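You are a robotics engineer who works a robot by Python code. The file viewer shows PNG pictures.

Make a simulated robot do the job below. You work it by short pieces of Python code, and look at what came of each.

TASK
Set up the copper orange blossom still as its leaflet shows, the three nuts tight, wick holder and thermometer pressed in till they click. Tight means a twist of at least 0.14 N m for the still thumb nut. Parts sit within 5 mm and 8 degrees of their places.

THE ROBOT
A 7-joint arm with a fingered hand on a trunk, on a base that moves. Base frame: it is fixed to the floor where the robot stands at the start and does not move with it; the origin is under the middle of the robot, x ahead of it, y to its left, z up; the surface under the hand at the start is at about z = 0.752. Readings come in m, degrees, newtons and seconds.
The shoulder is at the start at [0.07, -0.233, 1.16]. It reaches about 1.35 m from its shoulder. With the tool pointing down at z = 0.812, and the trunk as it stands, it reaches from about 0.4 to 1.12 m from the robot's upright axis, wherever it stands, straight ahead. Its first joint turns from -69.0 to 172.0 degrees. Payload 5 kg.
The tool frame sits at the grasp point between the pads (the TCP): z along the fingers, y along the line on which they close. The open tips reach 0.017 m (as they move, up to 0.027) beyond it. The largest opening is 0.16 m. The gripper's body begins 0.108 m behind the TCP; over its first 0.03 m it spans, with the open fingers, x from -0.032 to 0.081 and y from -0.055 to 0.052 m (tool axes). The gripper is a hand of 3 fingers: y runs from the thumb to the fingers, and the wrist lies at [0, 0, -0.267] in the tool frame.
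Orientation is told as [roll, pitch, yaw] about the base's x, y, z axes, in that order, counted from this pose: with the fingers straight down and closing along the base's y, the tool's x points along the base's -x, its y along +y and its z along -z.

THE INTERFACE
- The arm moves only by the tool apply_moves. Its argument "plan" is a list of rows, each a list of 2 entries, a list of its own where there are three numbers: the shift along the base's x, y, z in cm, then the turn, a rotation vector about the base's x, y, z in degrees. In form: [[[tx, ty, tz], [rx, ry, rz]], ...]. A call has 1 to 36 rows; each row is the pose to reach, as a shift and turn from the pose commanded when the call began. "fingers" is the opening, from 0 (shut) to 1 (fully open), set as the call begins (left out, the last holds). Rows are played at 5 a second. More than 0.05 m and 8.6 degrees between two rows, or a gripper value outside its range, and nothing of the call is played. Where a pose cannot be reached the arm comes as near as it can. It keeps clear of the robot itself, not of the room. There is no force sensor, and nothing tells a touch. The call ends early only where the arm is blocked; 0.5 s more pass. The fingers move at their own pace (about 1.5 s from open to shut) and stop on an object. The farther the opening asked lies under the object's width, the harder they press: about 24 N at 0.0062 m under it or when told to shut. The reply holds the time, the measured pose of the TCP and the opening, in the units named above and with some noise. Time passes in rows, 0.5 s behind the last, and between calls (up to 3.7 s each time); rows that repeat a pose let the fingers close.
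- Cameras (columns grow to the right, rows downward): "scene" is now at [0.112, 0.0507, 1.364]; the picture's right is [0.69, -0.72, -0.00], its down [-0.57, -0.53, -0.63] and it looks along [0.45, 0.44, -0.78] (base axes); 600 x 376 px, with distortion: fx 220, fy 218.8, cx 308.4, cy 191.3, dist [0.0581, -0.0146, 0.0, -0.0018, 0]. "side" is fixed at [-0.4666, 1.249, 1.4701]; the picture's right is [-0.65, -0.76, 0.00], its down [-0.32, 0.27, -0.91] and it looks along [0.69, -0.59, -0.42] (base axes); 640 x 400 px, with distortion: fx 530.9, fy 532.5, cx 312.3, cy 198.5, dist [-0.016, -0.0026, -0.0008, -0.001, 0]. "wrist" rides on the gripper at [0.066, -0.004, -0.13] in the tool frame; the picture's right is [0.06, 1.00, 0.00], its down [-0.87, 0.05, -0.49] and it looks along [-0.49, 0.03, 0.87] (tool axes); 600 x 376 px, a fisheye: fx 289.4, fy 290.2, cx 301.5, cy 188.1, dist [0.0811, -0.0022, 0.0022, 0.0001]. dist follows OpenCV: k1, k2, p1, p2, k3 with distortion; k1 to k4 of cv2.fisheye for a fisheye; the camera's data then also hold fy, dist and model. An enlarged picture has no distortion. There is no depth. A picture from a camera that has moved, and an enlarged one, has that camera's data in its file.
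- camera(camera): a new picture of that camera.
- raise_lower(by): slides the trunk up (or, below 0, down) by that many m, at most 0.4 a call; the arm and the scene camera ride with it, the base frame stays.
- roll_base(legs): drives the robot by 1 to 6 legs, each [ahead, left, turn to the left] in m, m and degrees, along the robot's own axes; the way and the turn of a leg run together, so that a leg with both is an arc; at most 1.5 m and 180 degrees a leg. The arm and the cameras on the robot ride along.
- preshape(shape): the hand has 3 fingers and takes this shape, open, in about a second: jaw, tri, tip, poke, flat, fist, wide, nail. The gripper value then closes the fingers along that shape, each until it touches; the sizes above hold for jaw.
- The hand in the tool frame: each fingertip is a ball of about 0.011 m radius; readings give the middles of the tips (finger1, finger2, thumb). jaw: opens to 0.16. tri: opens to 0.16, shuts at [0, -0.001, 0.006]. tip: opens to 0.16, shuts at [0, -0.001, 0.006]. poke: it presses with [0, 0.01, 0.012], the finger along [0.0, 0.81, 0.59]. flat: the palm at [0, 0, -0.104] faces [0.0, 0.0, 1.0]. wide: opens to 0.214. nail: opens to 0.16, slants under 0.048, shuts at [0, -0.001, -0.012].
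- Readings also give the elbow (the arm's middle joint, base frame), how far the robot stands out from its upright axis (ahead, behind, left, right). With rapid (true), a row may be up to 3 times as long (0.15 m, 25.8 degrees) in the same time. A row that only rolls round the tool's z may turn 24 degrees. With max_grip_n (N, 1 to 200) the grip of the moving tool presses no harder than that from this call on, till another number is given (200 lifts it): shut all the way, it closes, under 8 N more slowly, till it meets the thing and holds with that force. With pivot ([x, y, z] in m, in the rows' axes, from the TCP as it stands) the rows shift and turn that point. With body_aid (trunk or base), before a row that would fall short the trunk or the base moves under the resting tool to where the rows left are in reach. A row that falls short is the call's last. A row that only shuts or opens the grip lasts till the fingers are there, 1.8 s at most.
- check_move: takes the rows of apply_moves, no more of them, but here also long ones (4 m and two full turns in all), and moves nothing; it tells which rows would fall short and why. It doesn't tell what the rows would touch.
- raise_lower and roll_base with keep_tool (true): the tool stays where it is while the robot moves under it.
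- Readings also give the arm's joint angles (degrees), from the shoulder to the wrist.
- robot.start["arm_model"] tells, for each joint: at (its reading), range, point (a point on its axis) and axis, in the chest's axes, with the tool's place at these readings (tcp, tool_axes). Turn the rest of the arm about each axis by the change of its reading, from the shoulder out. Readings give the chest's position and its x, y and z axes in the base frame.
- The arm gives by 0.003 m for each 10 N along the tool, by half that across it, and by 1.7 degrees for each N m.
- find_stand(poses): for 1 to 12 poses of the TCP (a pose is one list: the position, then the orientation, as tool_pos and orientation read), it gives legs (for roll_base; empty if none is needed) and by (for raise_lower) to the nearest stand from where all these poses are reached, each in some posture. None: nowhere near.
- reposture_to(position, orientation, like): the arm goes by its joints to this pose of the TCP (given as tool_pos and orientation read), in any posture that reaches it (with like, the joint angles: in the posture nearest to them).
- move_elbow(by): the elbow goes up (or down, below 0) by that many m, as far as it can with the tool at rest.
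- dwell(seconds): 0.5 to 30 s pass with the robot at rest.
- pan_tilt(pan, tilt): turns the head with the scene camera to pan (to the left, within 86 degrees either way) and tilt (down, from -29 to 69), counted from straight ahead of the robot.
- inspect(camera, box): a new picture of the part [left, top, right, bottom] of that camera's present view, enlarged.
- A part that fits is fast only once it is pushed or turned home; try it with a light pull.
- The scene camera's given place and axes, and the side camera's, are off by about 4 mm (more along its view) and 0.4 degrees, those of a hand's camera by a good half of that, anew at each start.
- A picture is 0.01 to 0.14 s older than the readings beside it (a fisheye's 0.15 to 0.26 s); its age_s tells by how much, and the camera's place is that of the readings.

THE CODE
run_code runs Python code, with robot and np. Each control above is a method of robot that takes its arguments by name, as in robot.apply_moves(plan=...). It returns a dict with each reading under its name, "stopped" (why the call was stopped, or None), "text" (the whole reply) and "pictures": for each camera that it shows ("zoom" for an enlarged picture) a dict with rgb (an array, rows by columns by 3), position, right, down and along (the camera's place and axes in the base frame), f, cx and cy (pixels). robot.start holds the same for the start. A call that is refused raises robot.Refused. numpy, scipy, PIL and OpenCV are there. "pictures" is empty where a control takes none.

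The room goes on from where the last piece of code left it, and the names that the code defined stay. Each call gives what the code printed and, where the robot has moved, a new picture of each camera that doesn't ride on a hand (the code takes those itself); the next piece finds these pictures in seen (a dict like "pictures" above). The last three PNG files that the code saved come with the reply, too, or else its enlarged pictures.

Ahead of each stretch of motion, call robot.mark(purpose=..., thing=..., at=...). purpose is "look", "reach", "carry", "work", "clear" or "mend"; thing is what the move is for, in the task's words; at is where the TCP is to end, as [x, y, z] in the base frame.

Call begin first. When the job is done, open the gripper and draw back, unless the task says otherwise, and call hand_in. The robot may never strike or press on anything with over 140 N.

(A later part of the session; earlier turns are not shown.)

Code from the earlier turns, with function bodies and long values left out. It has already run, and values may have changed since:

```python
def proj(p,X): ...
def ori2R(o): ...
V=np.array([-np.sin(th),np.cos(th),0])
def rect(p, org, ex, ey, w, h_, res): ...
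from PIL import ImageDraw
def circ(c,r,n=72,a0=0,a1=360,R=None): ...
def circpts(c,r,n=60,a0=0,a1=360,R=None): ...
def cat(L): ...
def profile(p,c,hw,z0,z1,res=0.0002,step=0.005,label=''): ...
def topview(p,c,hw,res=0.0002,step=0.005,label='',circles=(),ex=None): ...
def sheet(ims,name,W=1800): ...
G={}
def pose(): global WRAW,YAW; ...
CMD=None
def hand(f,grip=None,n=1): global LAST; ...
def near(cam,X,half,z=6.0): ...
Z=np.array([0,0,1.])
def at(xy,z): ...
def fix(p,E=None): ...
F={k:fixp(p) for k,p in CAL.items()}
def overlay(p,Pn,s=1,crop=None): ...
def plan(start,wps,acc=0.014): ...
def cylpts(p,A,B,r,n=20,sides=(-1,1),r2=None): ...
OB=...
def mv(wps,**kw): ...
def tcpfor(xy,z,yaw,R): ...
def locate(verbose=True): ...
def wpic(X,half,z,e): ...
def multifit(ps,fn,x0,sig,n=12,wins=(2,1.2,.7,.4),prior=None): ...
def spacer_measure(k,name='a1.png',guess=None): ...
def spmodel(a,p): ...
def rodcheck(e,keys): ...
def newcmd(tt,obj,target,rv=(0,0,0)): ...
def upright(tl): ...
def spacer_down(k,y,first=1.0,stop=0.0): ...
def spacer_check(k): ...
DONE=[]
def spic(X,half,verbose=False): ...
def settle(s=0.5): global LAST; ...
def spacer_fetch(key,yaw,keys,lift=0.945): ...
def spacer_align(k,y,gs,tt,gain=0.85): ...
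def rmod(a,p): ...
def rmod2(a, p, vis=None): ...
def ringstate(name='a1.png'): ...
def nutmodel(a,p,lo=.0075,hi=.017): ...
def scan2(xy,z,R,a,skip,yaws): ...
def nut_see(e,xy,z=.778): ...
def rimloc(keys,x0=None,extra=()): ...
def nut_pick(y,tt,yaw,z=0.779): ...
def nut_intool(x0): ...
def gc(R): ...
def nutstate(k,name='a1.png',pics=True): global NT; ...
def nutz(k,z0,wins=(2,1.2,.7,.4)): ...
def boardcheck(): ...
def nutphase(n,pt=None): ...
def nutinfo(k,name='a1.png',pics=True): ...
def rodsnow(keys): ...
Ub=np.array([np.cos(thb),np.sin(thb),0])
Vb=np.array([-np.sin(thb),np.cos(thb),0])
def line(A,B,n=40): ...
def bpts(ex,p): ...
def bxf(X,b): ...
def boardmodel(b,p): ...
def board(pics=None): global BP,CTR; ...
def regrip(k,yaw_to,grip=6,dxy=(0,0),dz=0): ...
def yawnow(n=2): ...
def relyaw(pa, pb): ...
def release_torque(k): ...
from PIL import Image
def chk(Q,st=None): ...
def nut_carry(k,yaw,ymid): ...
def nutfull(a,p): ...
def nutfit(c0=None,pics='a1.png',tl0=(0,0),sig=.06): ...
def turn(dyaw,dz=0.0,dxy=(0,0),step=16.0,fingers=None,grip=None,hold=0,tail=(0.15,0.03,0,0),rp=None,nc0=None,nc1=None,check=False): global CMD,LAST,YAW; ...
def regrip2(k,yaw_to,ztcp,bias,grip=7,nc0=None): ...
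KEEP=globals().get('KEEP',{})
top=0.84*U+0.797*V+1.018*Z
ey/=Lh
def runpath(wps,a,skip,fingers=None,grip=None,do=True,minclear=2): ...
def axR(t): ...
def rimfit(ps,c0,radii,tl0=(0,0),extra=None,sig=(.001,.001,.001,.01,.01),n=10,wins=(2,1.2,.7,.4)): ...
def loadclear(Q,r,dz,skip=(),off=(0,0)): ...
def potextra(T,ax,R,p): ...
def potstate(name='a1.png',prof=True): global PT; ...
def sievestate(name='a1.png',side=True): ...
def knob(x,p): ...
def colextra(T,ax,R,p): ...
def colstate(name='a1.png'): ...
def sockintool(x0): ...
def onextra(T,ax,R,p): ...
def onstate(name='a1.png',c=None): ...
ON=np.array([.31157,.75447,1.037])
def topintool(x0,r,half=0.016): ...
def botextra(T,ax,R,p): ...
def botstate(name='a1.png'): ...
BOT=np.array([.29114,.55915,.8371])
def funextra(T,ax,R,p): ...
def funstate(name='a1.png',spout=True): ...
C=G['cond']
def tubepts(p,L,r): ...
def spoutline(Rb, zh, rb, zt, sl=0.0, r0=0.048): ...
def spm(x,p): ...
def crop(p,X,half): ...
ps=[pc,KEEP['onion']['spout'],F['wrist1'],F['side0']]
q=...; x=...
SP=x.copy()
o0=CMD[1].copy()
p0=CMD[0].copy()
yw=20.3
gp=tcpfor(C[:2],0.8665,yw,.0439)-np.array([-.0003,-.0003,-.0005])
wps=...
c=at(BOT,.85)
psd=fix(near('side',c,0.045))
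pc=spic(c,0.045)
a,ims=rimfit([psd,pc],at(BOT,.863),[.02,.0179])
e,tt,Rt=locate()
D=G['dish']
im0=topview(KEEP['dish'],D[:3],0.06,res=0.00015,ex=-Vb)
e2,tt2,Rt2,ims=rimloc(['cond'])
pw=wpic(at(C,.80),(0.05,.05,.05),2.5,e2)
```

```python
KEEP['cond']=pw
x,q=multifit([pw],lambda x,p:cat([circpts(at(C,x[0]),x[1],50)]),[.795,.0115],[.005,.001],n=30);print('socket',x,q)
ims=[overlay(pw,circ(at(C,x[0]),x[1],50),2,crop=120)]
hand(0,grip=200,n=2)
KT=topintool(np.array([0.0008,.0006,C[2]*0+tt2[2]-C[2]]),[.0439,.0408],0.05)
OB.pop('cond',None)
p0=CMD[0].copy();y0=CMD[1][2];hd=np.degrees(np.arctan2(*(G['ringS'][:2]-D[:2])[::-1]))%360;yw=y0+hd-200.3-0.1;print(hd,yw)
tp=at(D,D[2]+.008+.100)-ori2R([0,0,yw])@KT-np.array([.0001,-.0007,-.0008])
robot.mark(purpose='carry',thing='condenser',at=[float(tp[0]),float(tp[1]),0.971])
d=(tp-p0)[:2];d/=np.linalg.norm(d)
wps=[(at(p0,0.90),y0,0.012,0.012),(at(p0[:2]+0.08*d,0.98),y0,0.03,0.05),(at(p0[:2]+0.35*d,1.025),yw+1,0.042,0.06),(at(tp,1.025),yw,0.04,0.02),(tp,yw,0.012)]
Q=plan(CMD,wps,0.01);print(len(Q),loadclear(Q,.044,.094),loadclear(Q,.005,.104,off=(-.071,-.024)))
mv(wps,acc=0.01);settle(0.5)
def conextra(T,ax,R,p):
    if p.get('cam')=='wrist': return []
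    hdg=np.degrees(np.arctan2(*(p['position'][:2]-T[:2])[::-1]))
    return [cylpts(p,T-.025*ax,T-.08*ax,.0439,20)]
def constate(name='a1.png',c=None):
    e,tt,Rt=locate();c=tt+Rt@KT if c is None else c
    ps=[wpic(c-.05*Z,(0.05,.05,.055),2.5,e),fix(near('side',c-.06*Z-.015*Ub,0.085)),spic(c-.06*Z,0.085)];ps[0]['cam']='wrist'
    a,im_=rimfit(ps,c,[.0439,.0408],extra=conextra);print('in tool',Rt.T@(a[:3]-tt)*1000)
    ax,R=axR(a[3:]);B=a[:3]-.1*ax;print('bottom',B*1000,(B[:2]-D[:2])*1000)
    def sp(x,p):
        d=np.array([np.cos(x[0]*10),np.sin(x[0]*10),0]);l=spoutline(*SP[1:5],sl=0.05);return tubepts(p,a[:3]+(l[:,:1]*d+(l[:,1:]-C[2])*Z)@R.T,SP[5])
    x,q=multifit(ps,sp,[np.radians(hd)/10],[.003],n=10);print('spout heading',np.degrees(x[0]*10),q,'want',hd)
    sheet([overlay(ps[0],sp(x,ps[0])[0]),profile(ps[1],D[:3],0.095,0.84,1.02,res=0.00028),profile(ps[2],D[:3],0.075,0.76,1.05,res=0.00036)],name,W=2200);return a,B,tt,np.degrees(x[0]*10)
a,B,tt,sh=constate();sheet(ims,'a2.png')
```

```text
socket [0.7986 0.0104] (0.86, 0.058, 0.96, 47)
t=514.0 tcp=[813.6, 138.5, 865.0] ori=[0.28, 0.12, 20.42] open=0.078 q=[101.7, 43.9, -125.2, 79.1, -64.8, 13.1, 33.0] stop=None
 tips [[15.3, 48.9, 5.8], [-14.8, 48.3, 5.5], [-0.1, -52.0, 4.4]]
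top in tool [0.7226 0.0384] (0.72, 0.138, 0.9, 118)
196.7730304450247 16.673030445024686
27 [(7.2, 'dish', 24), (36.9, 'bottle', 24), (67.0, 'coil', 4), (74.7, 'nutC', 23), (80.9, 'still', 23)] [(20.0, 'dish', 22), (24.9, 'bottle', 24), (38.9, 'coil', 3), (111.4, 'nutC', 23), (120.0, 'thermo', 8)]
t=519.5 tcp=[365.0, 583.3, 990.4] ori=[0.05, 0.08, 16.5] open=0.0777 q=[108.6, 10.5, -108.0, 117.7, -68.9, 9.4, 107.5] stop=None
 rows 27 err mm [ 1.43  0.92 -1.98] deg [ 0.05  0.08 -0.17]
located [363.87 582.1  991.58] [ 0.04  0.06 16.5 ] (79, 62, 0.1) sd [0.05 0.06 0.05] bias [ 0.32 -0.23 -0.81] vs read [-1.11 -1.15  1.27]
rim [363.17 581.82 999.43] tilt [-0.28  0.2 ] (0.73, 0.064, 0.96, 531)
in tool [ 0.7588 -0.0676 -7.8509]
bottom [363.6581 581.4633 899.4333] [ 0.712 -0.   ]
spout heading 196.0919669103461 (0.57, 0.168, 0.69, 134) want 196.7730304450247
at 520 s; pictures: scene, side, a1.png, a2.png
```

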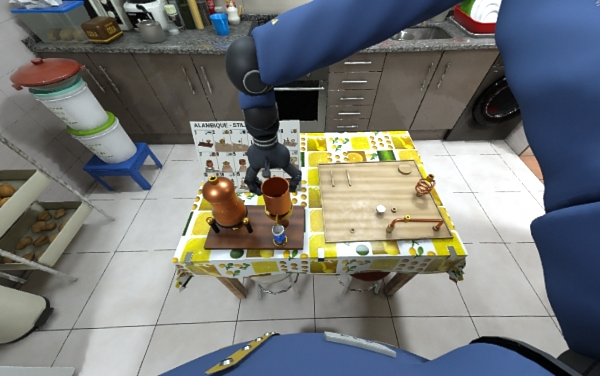

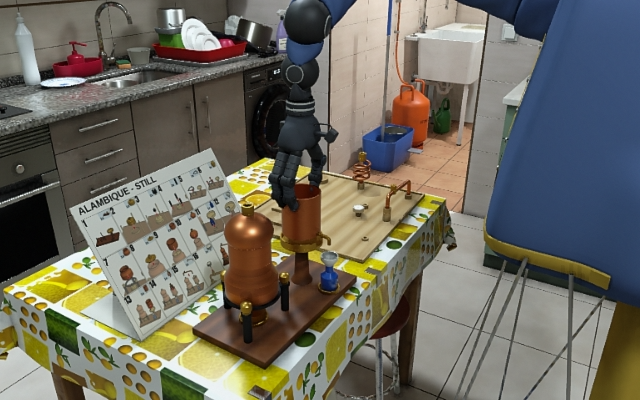

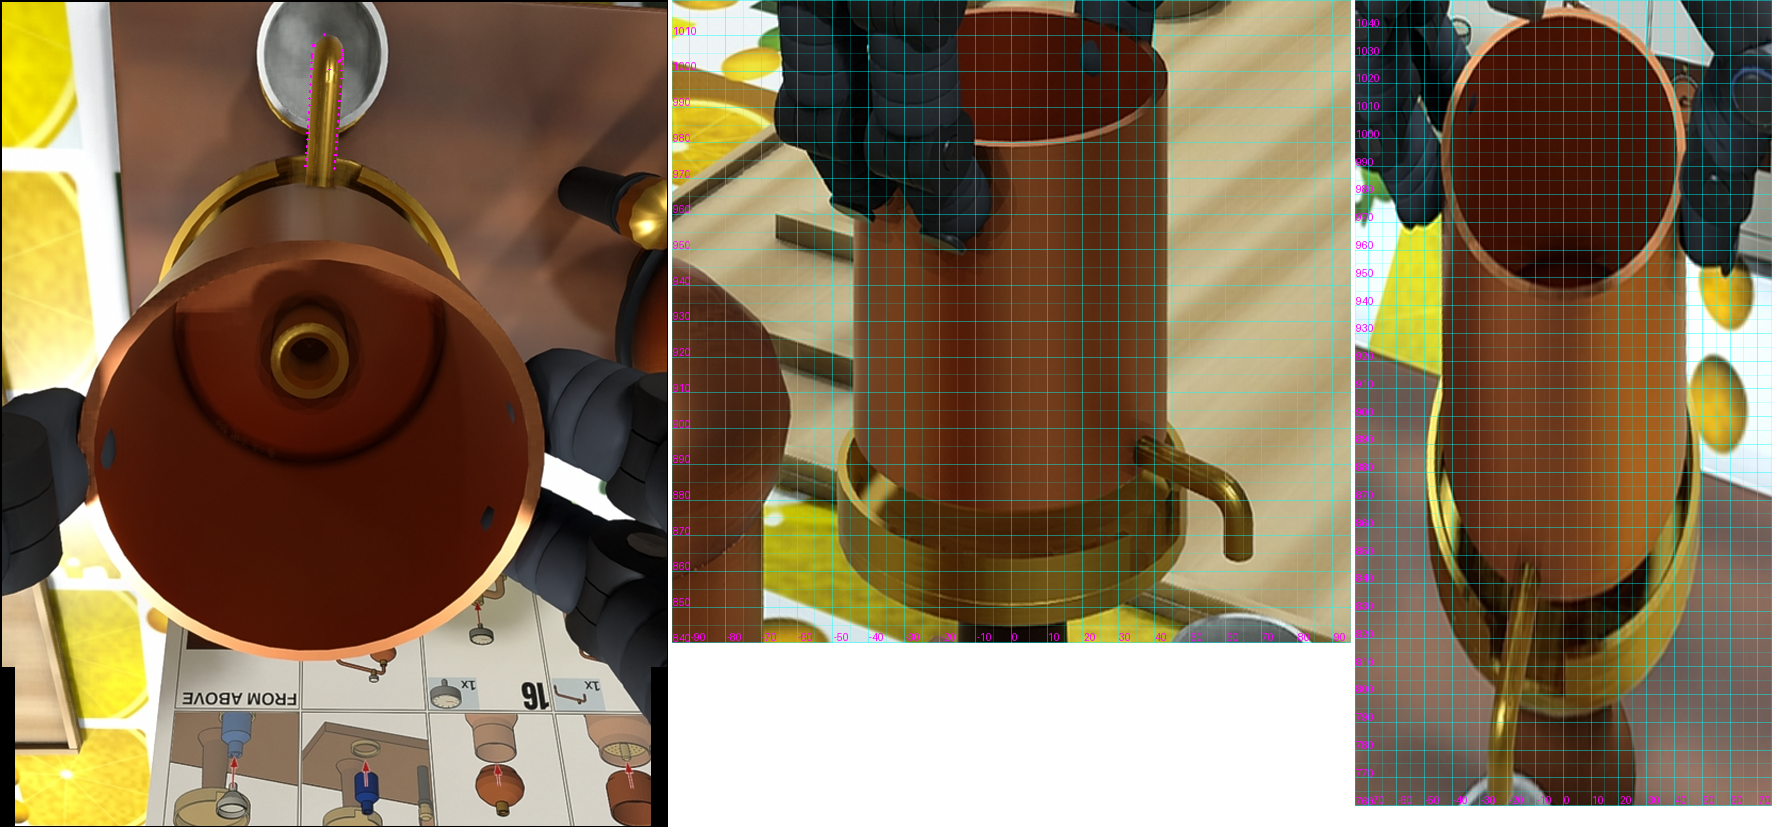

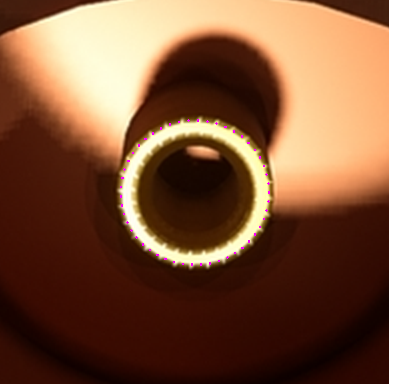

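```python
PA=np.array([.4626,.1804]);PB=np.array([.5235,.0103])
c=at((PA+PB)/2,.81)
psd=fix(near('side',c,(0.06,0.12,0.06)));pc=spic(c,(0.06,0.12,0.06))
def planeview(p,A,B,z0,z1,res=0.00022,m=0.025):
    d=at(B,0)-at(A,0);L=np.linalg.norm(d);d/=L;w=int((L+2*m)/res);h_=int((z1-z0)/res)
    im=Image.fromarray(rect(p,at(A,z1)-m*d,d,-Z,w,h_,res));dr=ImageDraw.Draw(im,'RGBA')
    for k in range(int(np.ceil(z0/.005)),int(z1/.005)+1):
        y=(z1-k*.005)/res;dr.line([(0,y),(w,y)],fill=(0,255,255,110 if k%2==0 else 45))
        if k%2==0: dr.text((1,y-11),f'{k*5}',fill=(255,0,255,255))
    for k in range(-int(m/.005),int((L+m)/.005)+1):
        xx=(m+k*.005)/res;dr.line([(xx,0),(xx,h_)],fill=(0,255,255,110 if k%2==0 else 45))
        if k%2==0: dr.text((xx+1,h_-12),f'{k*5}',fill=(255,0,255,255))
    return im
sheet([planeview(p,PA,PB,.75,.87) for p in (psd,pc,F['scene0'],F['wrist1'])],'a1.png',W=2200)
```

```text
at 520 s; pictures: none, as the robot has not moved
```

View /workdir/runs/start0/a1.png

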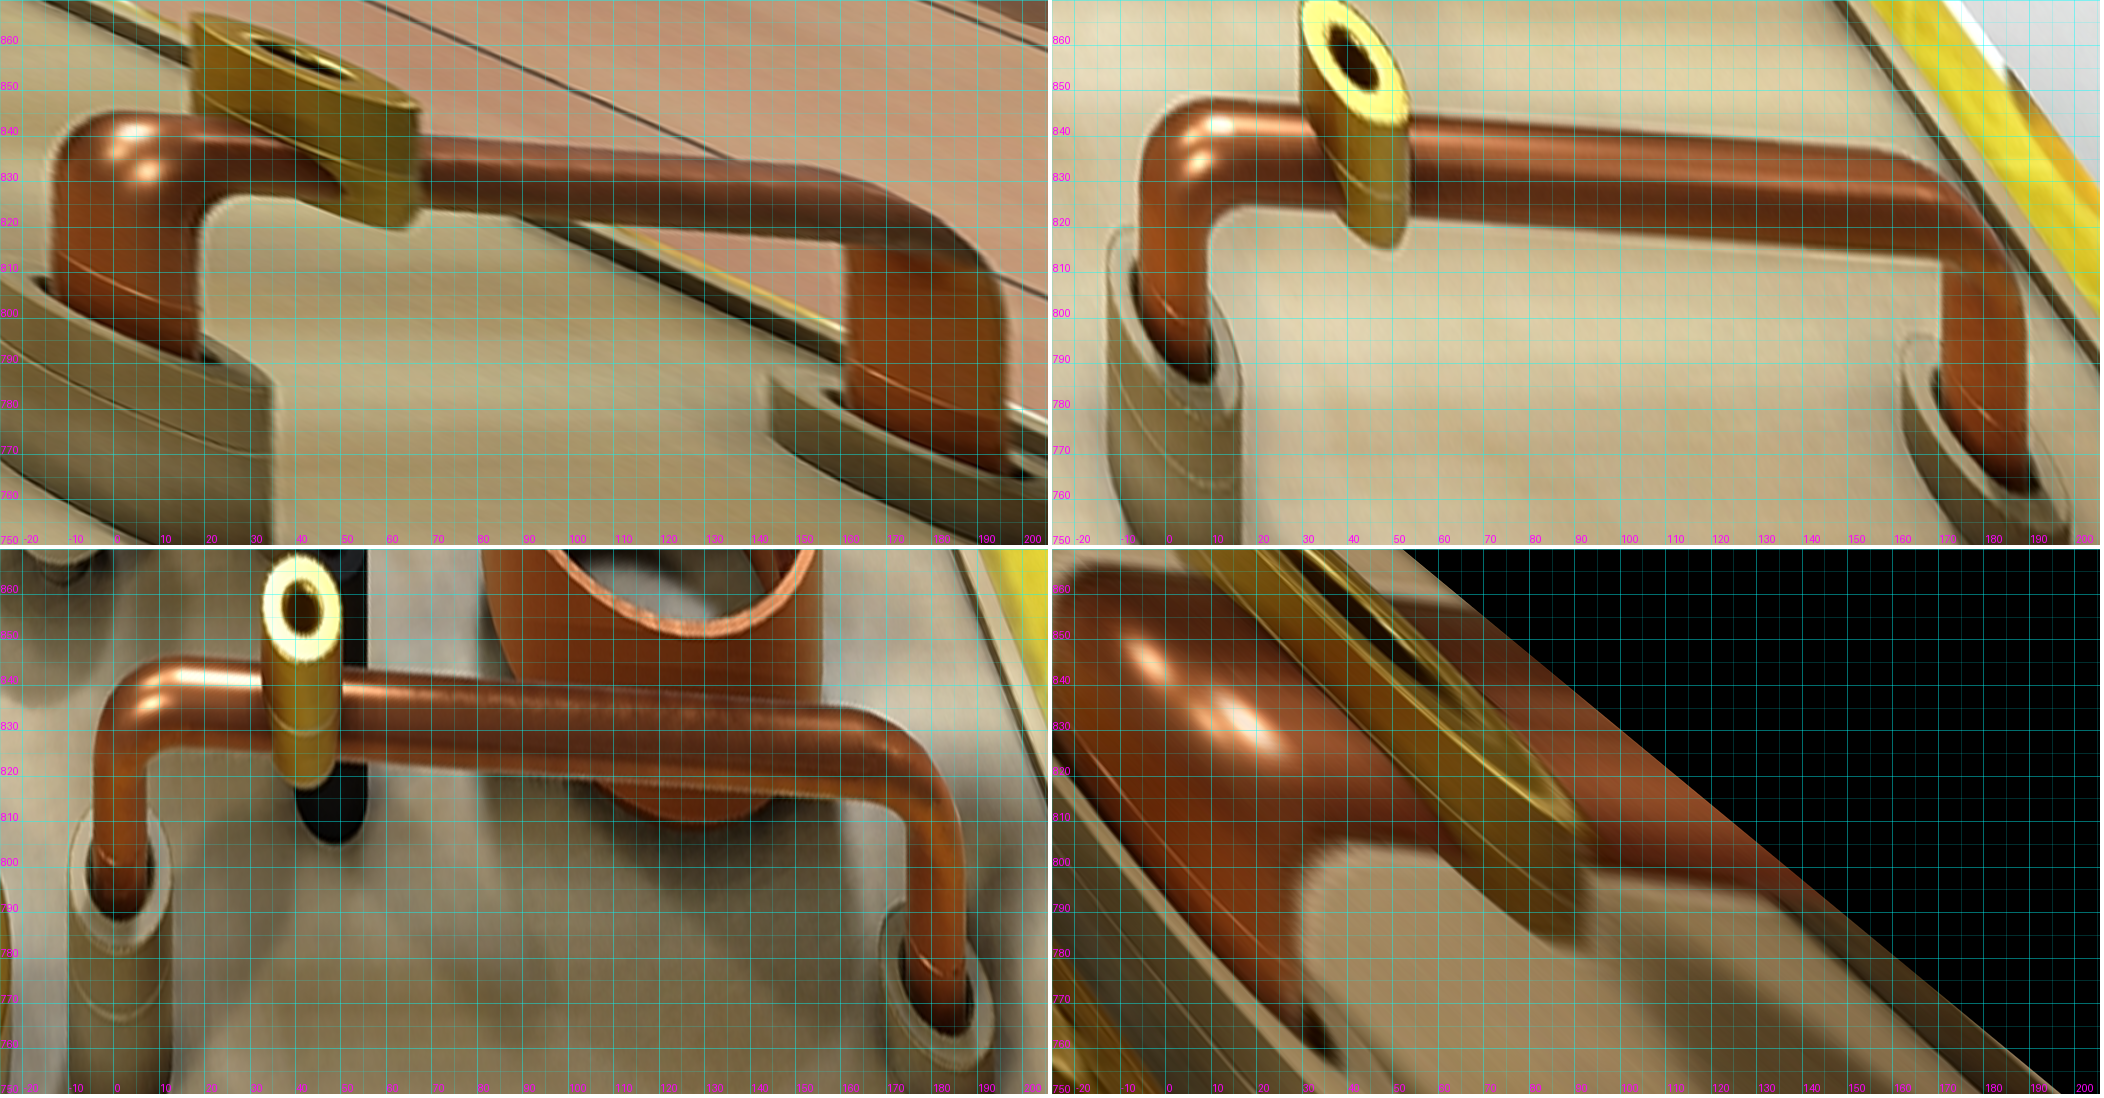

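```python
def pm(x,p):
    A=x[0:2];Bq=x[2:4];d=at(Bq,0)-at(A,0);d/=np.linalg.norm(d);r=x[6]
    L=[cylpts(p,at(A,.806),at(A,.820),r,12),cylpts(p,at(Bq,.782),at(Bq,.806),r,16),cylpts(p,at(A,x[4])+.06*d,at(A,x[5])+.15*d,r,30)]
    return cat(L)
ps=[psd,pc,F['scene0'],F['side0'],KEEP['col']['pipe']]
x,q=multifit(ps,pm,[.4631,.179,.5235,.0103,.8333,.8255,.006],[.0007]*6+[.0001],n=20,wins=(2,1.2,.7,.4))
print(x*1000,q,'span',np.linalg.norm(x[:2]-x[2:4])*1000,'heading',np.degrees(np.arctan2(*(x[2:4]-x[:2])[::-1])),'slope',np.degrees((x[4]-x[5])/.09));PM=x.copy()
print('tsock along',(G['tsock'][:2]-x[:2])@((x[2:4]-x[:2])/np.linalg.norm(x[2:4]-x[:2]))*1000)
c=ON;ps2=[fix(near('side',c,0.03)),spic(c,0.03)]
y,q=multifit(ps2,lambda x,p:cat([circpts(x,.0118,60),cylpts(p,x-.003*Z,x-.016*Z,.012,8)]),ON,[.0005]*3);print('onion socket',y*1000,q,'to dish',np.linalg.norm(y[:2]-D[:2])*1000);ON=y
```

```text
[462.8461 179.0936 524.833    9.9718 832.8551 824.7021   5.8297] (0.66, 0.109, 0.83, 521) span 180.1236669071542 heading -69.87099255173138 slope 5.190338748160565
tsock along 39.851013233753456
onion socket [ 311.3073  754.1092 1037.1934] (0.54, 0.179, 0.6, 144) to dish 180.20310093789232
at 520 s; pictures: 3618_zoom.png, 3620_zoom.png
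```

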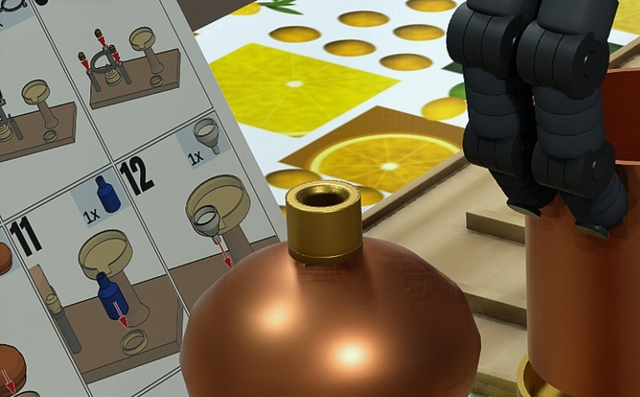

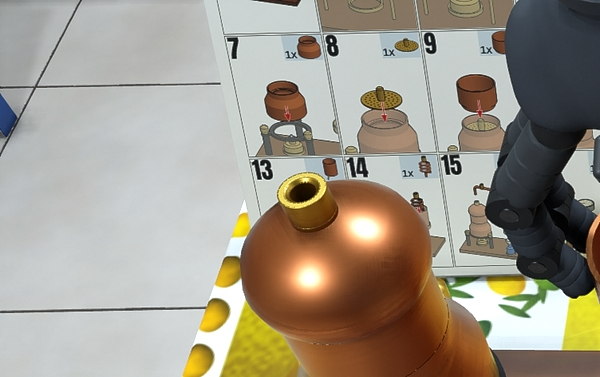

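```python
p,o=newcmd(tt,B,at(D,.8775-0.001),upright(a[3:]*0.6)+np.array([0,0,np.radians(0.6)]))
mv([(p+0.018*Z,o,0.004,0.001),(p+0.004*Z,o,0.005,0.001),(p,o,0.003)])
a,B,tt,sh=constate()
```

```text
t=522.1 tcp=[364.0, 584.3, 970.9] ori=[0.26, 0.01, 16.92] open=0.0776 q=[106.9, 10.2, -108.9, 117.3, -68.4, 7.6, 106.8] stop=None
 rows 10 err mm [0.93 2.16 1.46] deg [ 0.09 -0.11 -0.35]
located [363.76 581.9  971.07] [ 0.15  0.09 16.97] (66, 58, 0.08) sd [0.05 0.05 0.06] bias [ 0.66 -0.25  1.62] vs read [-0.27 -2.4   0.16]
rim [363.15 581.54 979.22] tilt [-0.    0.09] (0.71, 0.07, 0.93, 532)
in tool [ 0.7017 -0.1364 -8.1466]
bottom [363.1545 581.3807 879.2158] [ 0.2085 -0.0826]
spout heading 196.36249579880027 (0.47, 0.183, 0.63, 127) want 196.7730304450247
at 522 s; pictures: scene, side, a1.png
```

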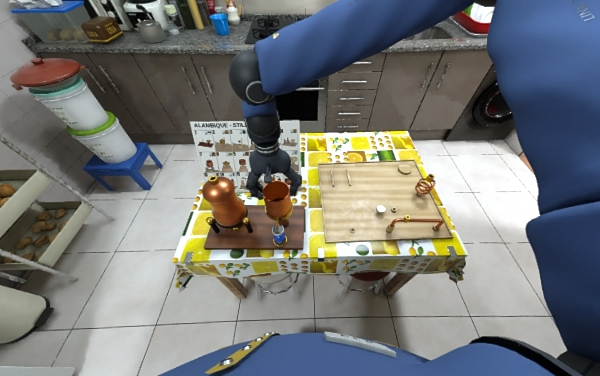

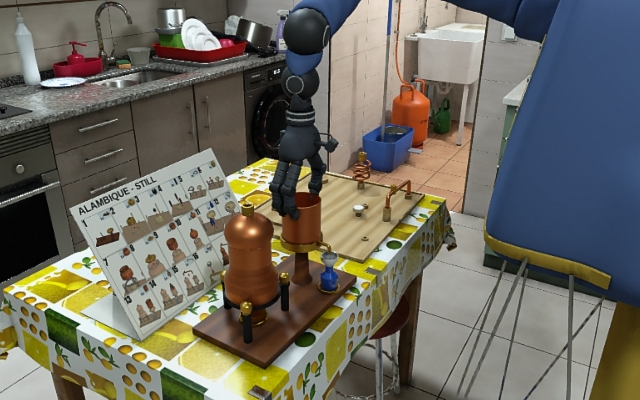

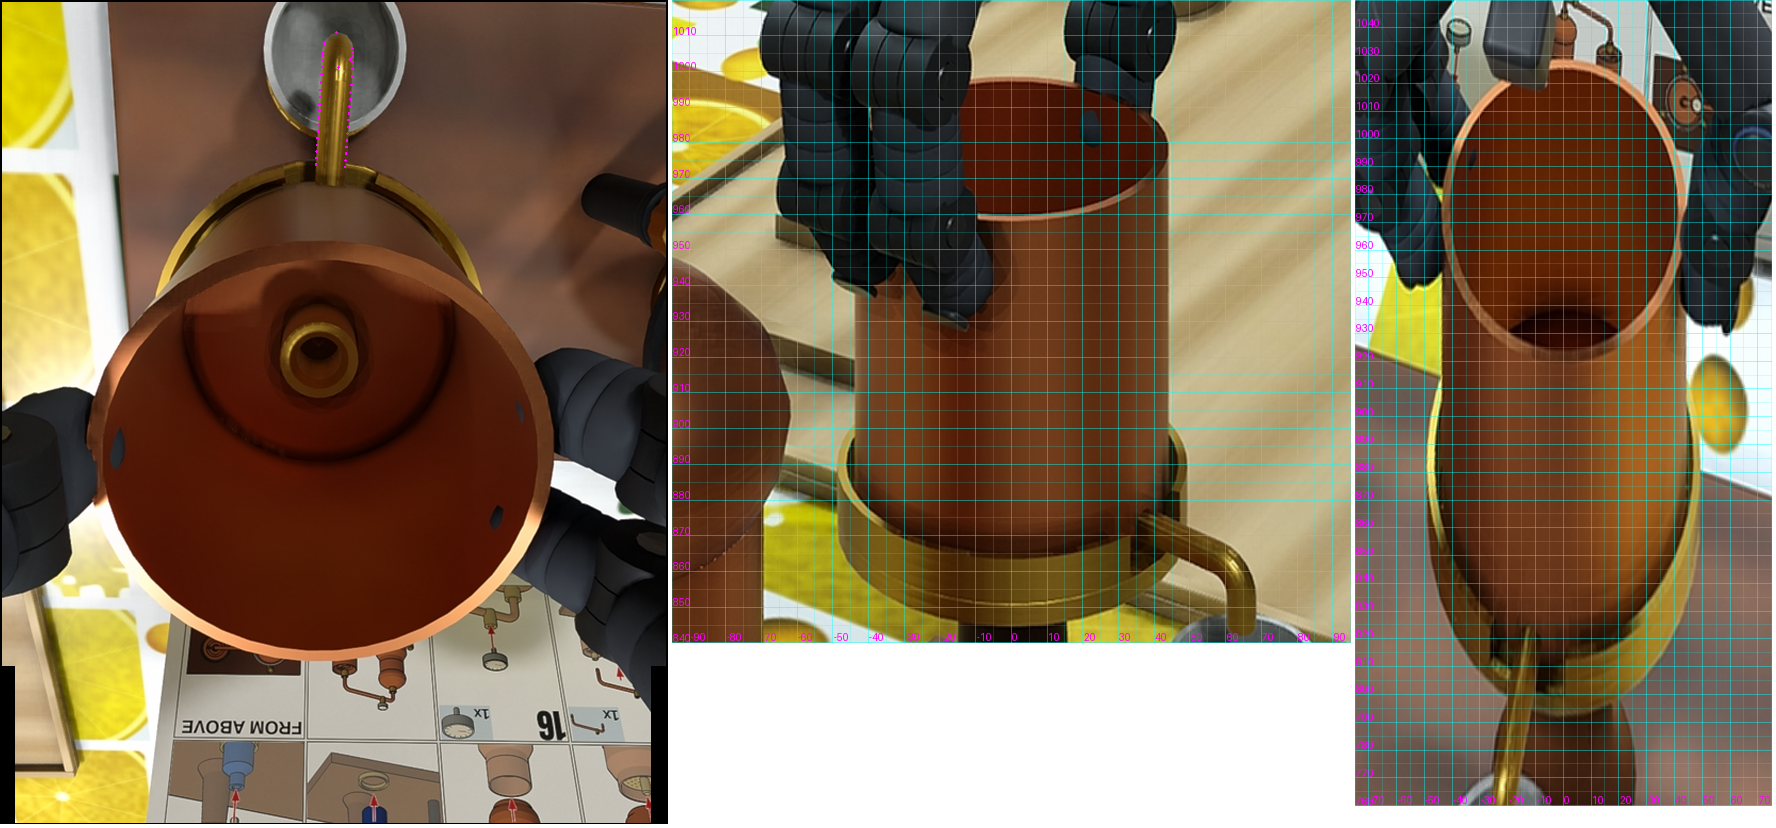

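```python
CUP=a[:3].copy();DONE.append('cond')
K=G['coil'];c=at(K,.82)
psd=fix(near('side',c,(0.045,0.045,0.075)));pc=spic(c,(0.045,0.045,0.075))
ims=[profile(psd,K[:3],0.04,0.745,0.895,res=0.00017),profile(F['side0'],K[:3],0.04,0.745,0.895,res=0.00017),profile(pc,K[:3],0.04,0.735,0.90,res=0.00019),profile(F['scene0'],K[:3],0.04,0.735,0.90,res=0.00019),profile(KEEP['col']['coil'],K[:3],0.04,0.735,0.90,res=0.00019)]
sheet(ims,'a1.png',W=2300)
e,tt,Rt=locate()
def leafpt(fx,fy): return top+0.005*V-0.005*ey-V*fx*0.00022+ey*fy*0.00022
ims=[]
for (x0,y0,x1,y1) in [(1600,1060,1920,1290),(400,960,720,1380),(1300,980,1620,1330)]:
    cc=leafpt((x0+x1)/2,(y0+y1)/2);pw=wpic(cc,0.05,6,e)
    ims.append(Image.fromarray(rect(pw,leafpt(x0,y0),-V,ey,int((x1-x0)*2.4),int((y1-y0)*2.4),0.00022/2.4)))
sheet(ims,'a2.png',W=2400)
```

```text
located [363.71 581.86 971.02] [ 0.16  0.08 16.97] (65, 55, 0.08) sd [0.06 0.05 0.06] bias [ 0.61 -0.28  1.57] vs read [-0.32 -2.43  0.12]
at 522 s; pictures: none, as the robot has not moved
```

View /workdir/runs/start0/a1.png

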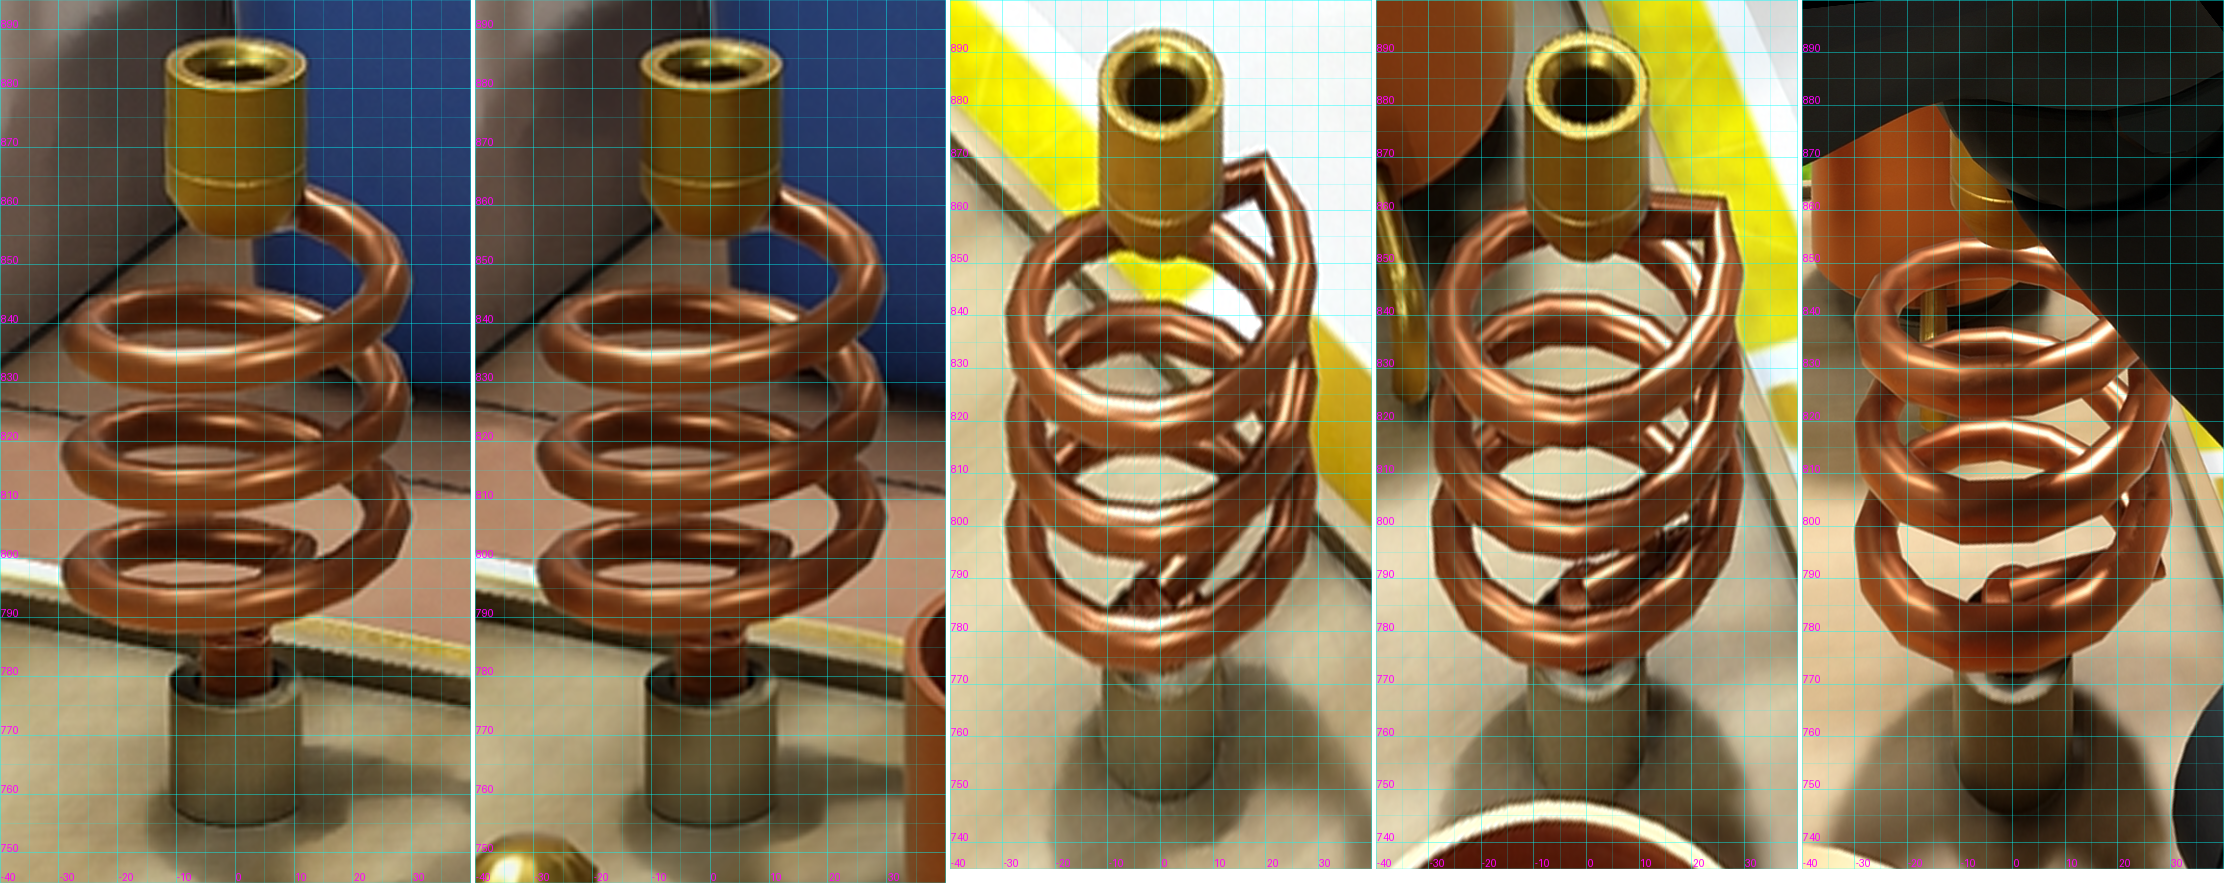

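View /workdir/runs/start0/a2.png

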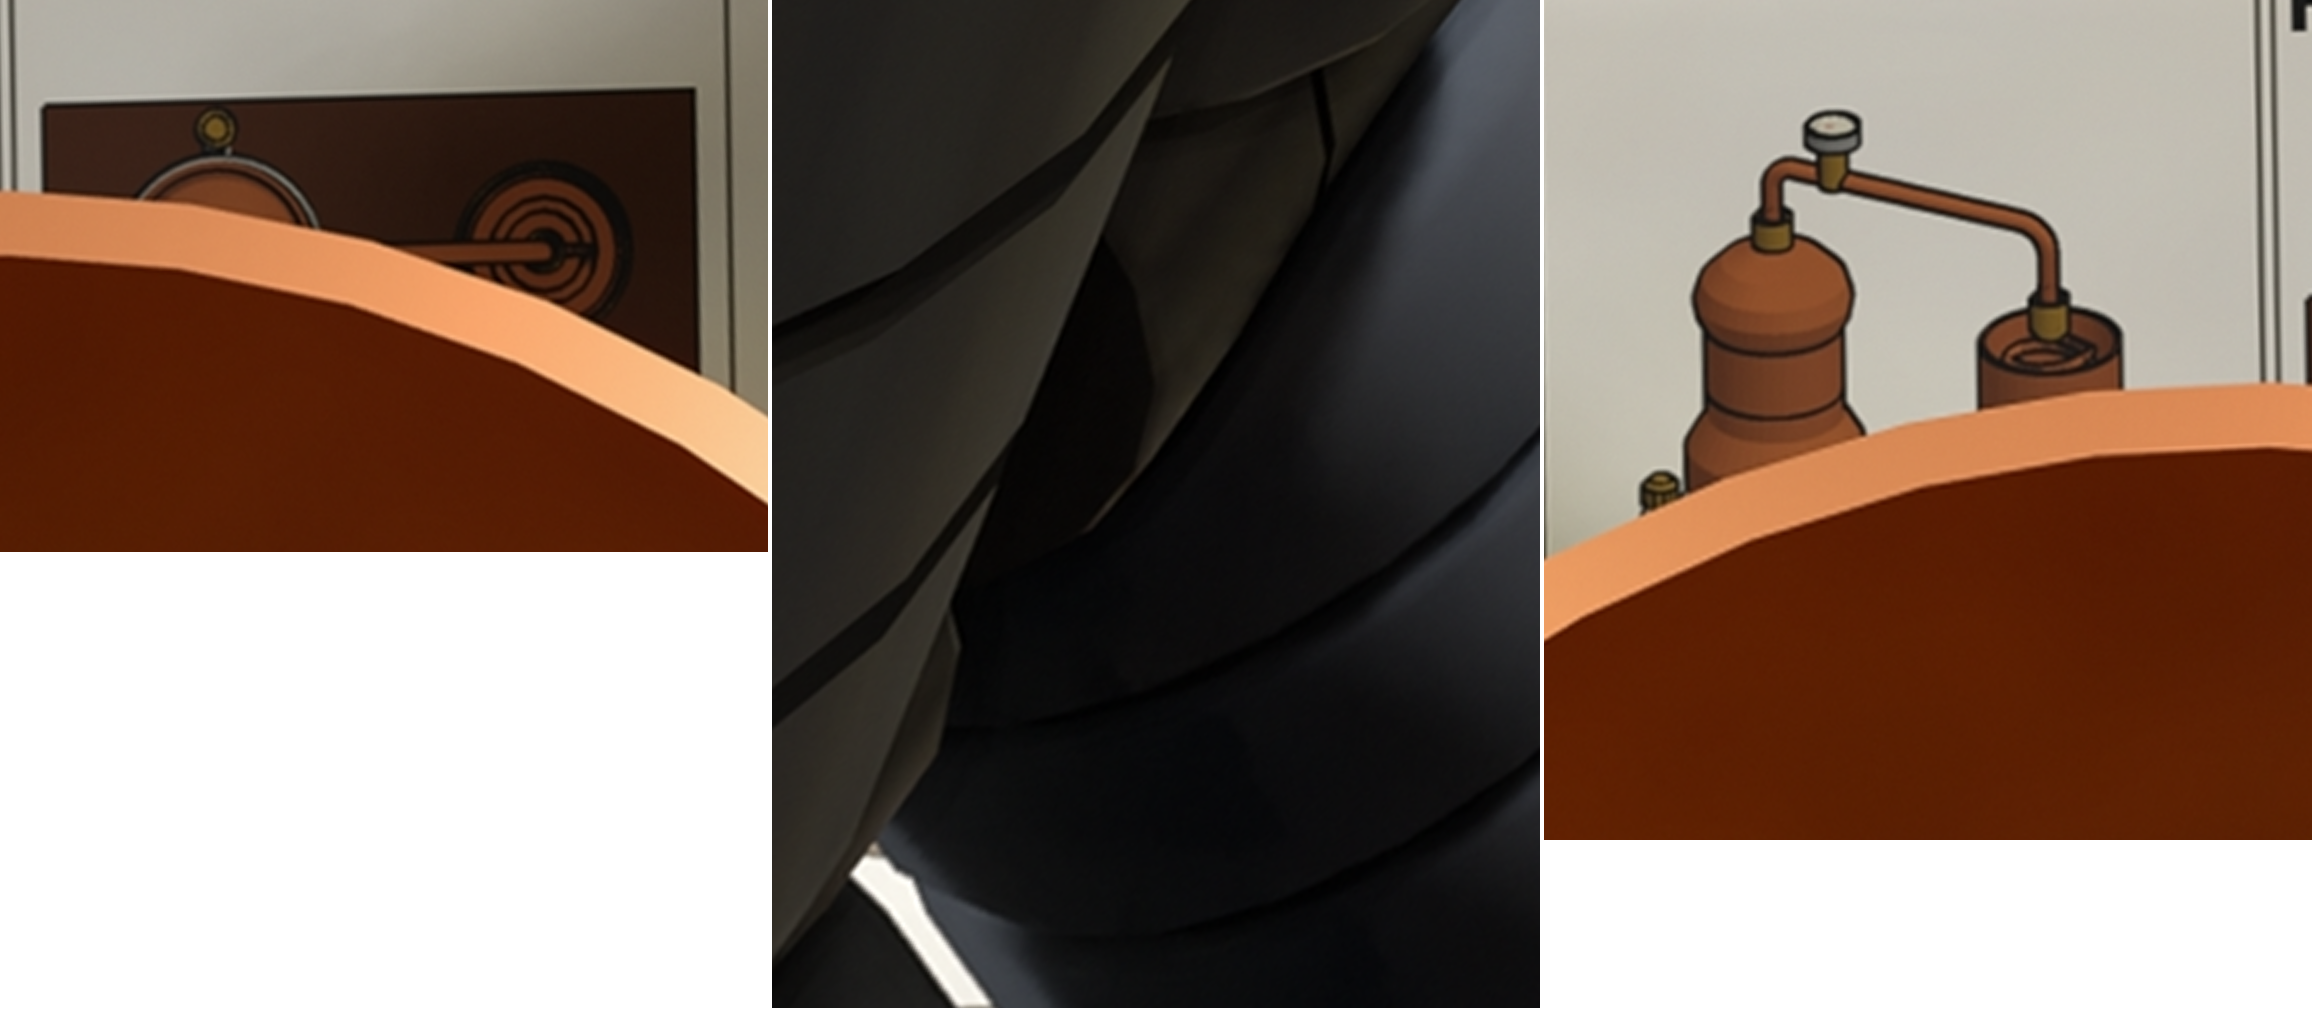

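```python
def helixpts(p,T,R,phi,H,segs=range(36),m=3):
    Rr,z0,pt,r=H;i=np.arange(37);an=phi-np.radians(30)*i
    Vx=T+np.c_[Rr*np.cos(an),Rr*np.sin(an),-z0-pt*i/12]@R.T;P=[];Tn=[]
    for j in segs:
        a=Vx[j+1]-Vx[j];a_=a/np.linalg.norm(a);mid=Vx[j]+np.linspace(.3,.7,m)[:,None]*a;w=np.cross(a_,p['position']-mid);nw=np.linalg.norm(w,axis=1)
        if nw[0]/np.linalg.norm(p['position']-mid[0])<0.3: continue
        w/=nw[:,None];P+=[mid+r*w,mid-r*w];Tn+=[np.tile(a_,(2*m,1))]
    return np.vstack(P),np.vstack(Tn)
def cm(x,p): return helixpts(p,K[:3],np.eye(3),x[0]*10,x[1:5])
ps=[psd,pc,F['scene0'],KEEP['col']['coil']]
best=None
for ph in (275,282,289,296):
    x,q=multifit(ps,cm,[np.radians(ph)/10,.026,.0335,.02,.004],[.003,.0003,.001,.0003,.0001],n=8,wins=(2,1.2,.7,.4));print(np.degrees(x[0]*10).round(1),(x[1:]*1000).round(2),q)
    if best is None or q[0]>best[1][0]: best=(x,q)
x=best[0];CPH=x[0]*10;CH=x[1:5]
sheet([overlay(p,cm(x,p)[0],s,crop=40) for p,s in zip(ps,(3.5,4,4,1.2))],'a1.png',W=2000)
```

```text
275.2 [26.47 33.72 20.01  3.85] (0.46, 0.166, 0.65, 654)
280.7 [26.44 33.44 20.    3.86] (0.47, 0.164, 0.68, 671)
288.0 [26.47 33.09 19.96  3.86] (0.45, 0.167, 0.67, 674)
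303.4 [26.44 32.15 20.01  3.86] (0.47, 0.164, 0.68, 663)
at 522 s; pictures: a1.png
```

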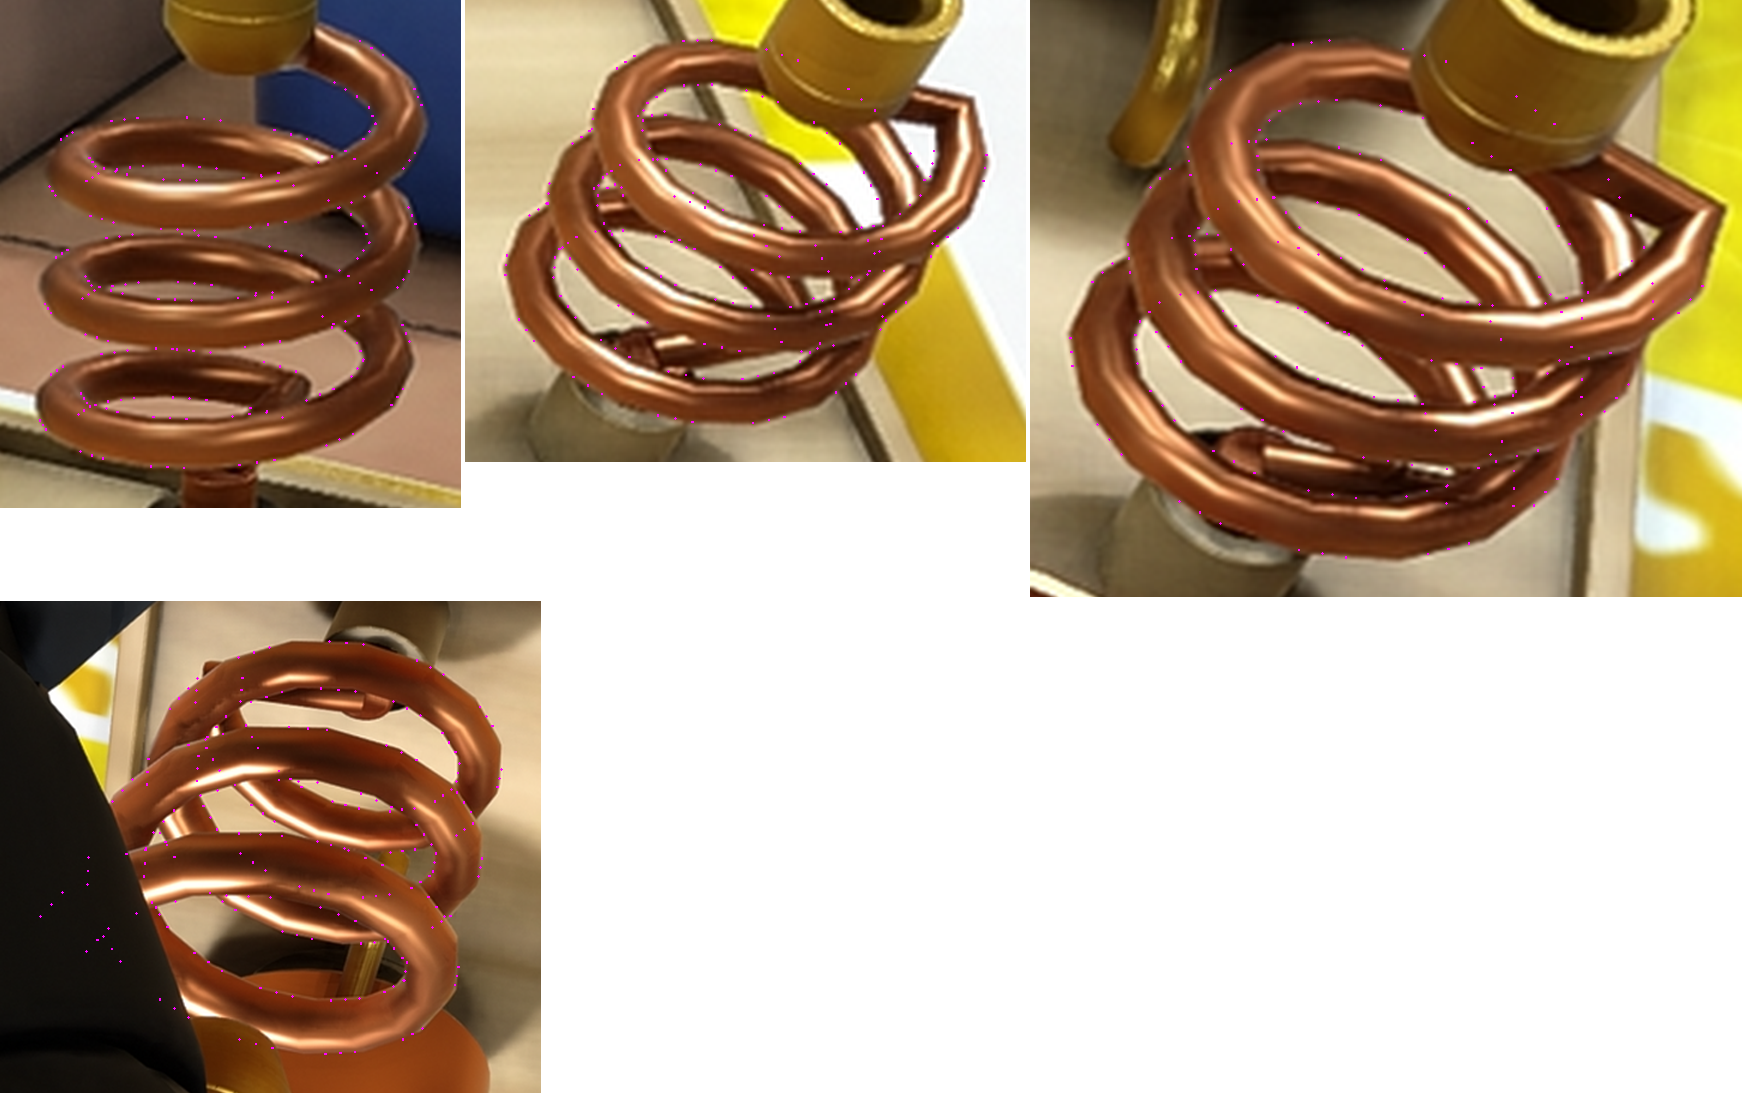

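```python
robot.mark(purpose='clear',thing='condenser',at=[float(CMD[0][0]),float(CMD[0][1]),1.01])
p0=CMD[0].copy();o0=CMD[1].copy()
hand(0.62)
OB['cup']=[(CUP[0],CUP[1],.044,.9793)]
mv([(at(p0,1.012),[0,0,16],0.016)])
p0=CMD[0].copy()
yw=-22;gp=tcpfor(K[:2],0.902,yw,.012)-np.array([0,0,-.0008])
robot.mark(purpose='reach',thing='coil',at=[float(gp[0]),float(gp[1]),0.880])
wps=[(at(p0+np.array([0.05,-0.08,0]),1.02),10,0.035,0.03),(at(gp+np.array([-0.02,0.03,0]),0.97),yw+1,0.045,0.03),(at(gp,0.935),yw,0.025,0.008),(gp,yw,0.014)]
runpath(wps,.032,('coil',),fingers=0.23);settle(0.5)
def coilextra(T,ax,R,p,phi,pin=True,turns=(0,3),sock=True):
    Rr,z0,pt,r=.0258,.033,.02,.00386;s=np.linspace(turns[0]+.04,turns[1]-.04,int(30*(turns[1]-turns[0])));an=phi-2*np.pi*s
    L=T+np.c_[Rr*np.cos(an),Rr*np.sin(an),-z0-pt*s]@R.T;out=[tubepts(p,L,r)]
    if p.get('cam')!='wrist':
        if sock: out.append(cylpts(p,T-.003*ax,T-.017*ax,.012,6))
        if pin: out.append(cylpts(p,T-.106*ax,T-.121*ax,.006,24))
    return out
t,o=pose();x0=CMD[0]+np.array([0,0,-.0008])-t
pw=fix(near('wrist',at(K,.84)-x0,(.035,.035,.05),3));pw['cam']='wrist'
fn=lambda x,p:cat([circpts(K[:3]-x,.0118,60)]+coilextra(K[:3]-x,Z,np.eye(3),p,np.radians(290.2)))
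x,q=multifit([pw],fn,x0,[.001]*3,n=12,prior=[.002]*3);tt2=t+x;print(tt2*1000,q,(tt2-CMD[0])*1000)
sheet([overlay(pw,fn(x,pw)[0])],'a1.png')
```

```text
t=523.3 tcp=[364.8, 583.3, 969.1] ori=[0.14, 0.02, 16.92] open=0.0973 q=[106.8, 10.2, -109.1, 117.3, -68.4, 7.4, 106.7] stop=None
 tips [[15.6, 60.7, 6.6], [-14.7, 60.2, 6.4], [-0.5, -61.9, 5.1]]
t=525.0 tcp=[364.7, 582.5, 1010.5] ori=[0.44, 0.03, 15.98] open=0.0974 q=[109.9, 11.0, -107.0, 118.1, -69.2, 11.1, 108.1] stop=None
 rows 8 err mm [ 1.57  0.33 -1.49] deg [ 0.44  0.03 -0.02]
rows 23 clear [(15.7, 'cup', 0), (17.9, 'cup', 1), (20.7, 'cup', 2)]
t=529.7 tcp=[677.1, 70.4, 902.1] ori=[-0.0, 0.01, -21.86] open=0.0369 q=[109.0, 58.9, -125.8, 102.8, -69.1, 5.0, 81.6] stop=None
 rows 23 err mm [ 0.61  1.85 -0.71] deg [-0.    0.01  0.14]
[676.4089  69.6538 904.3607] (0.45, 0.11, 0.85, 152) [-0.0737  1.053   1.5607]
at 530 s; pictures: scene, side, a1.png
```

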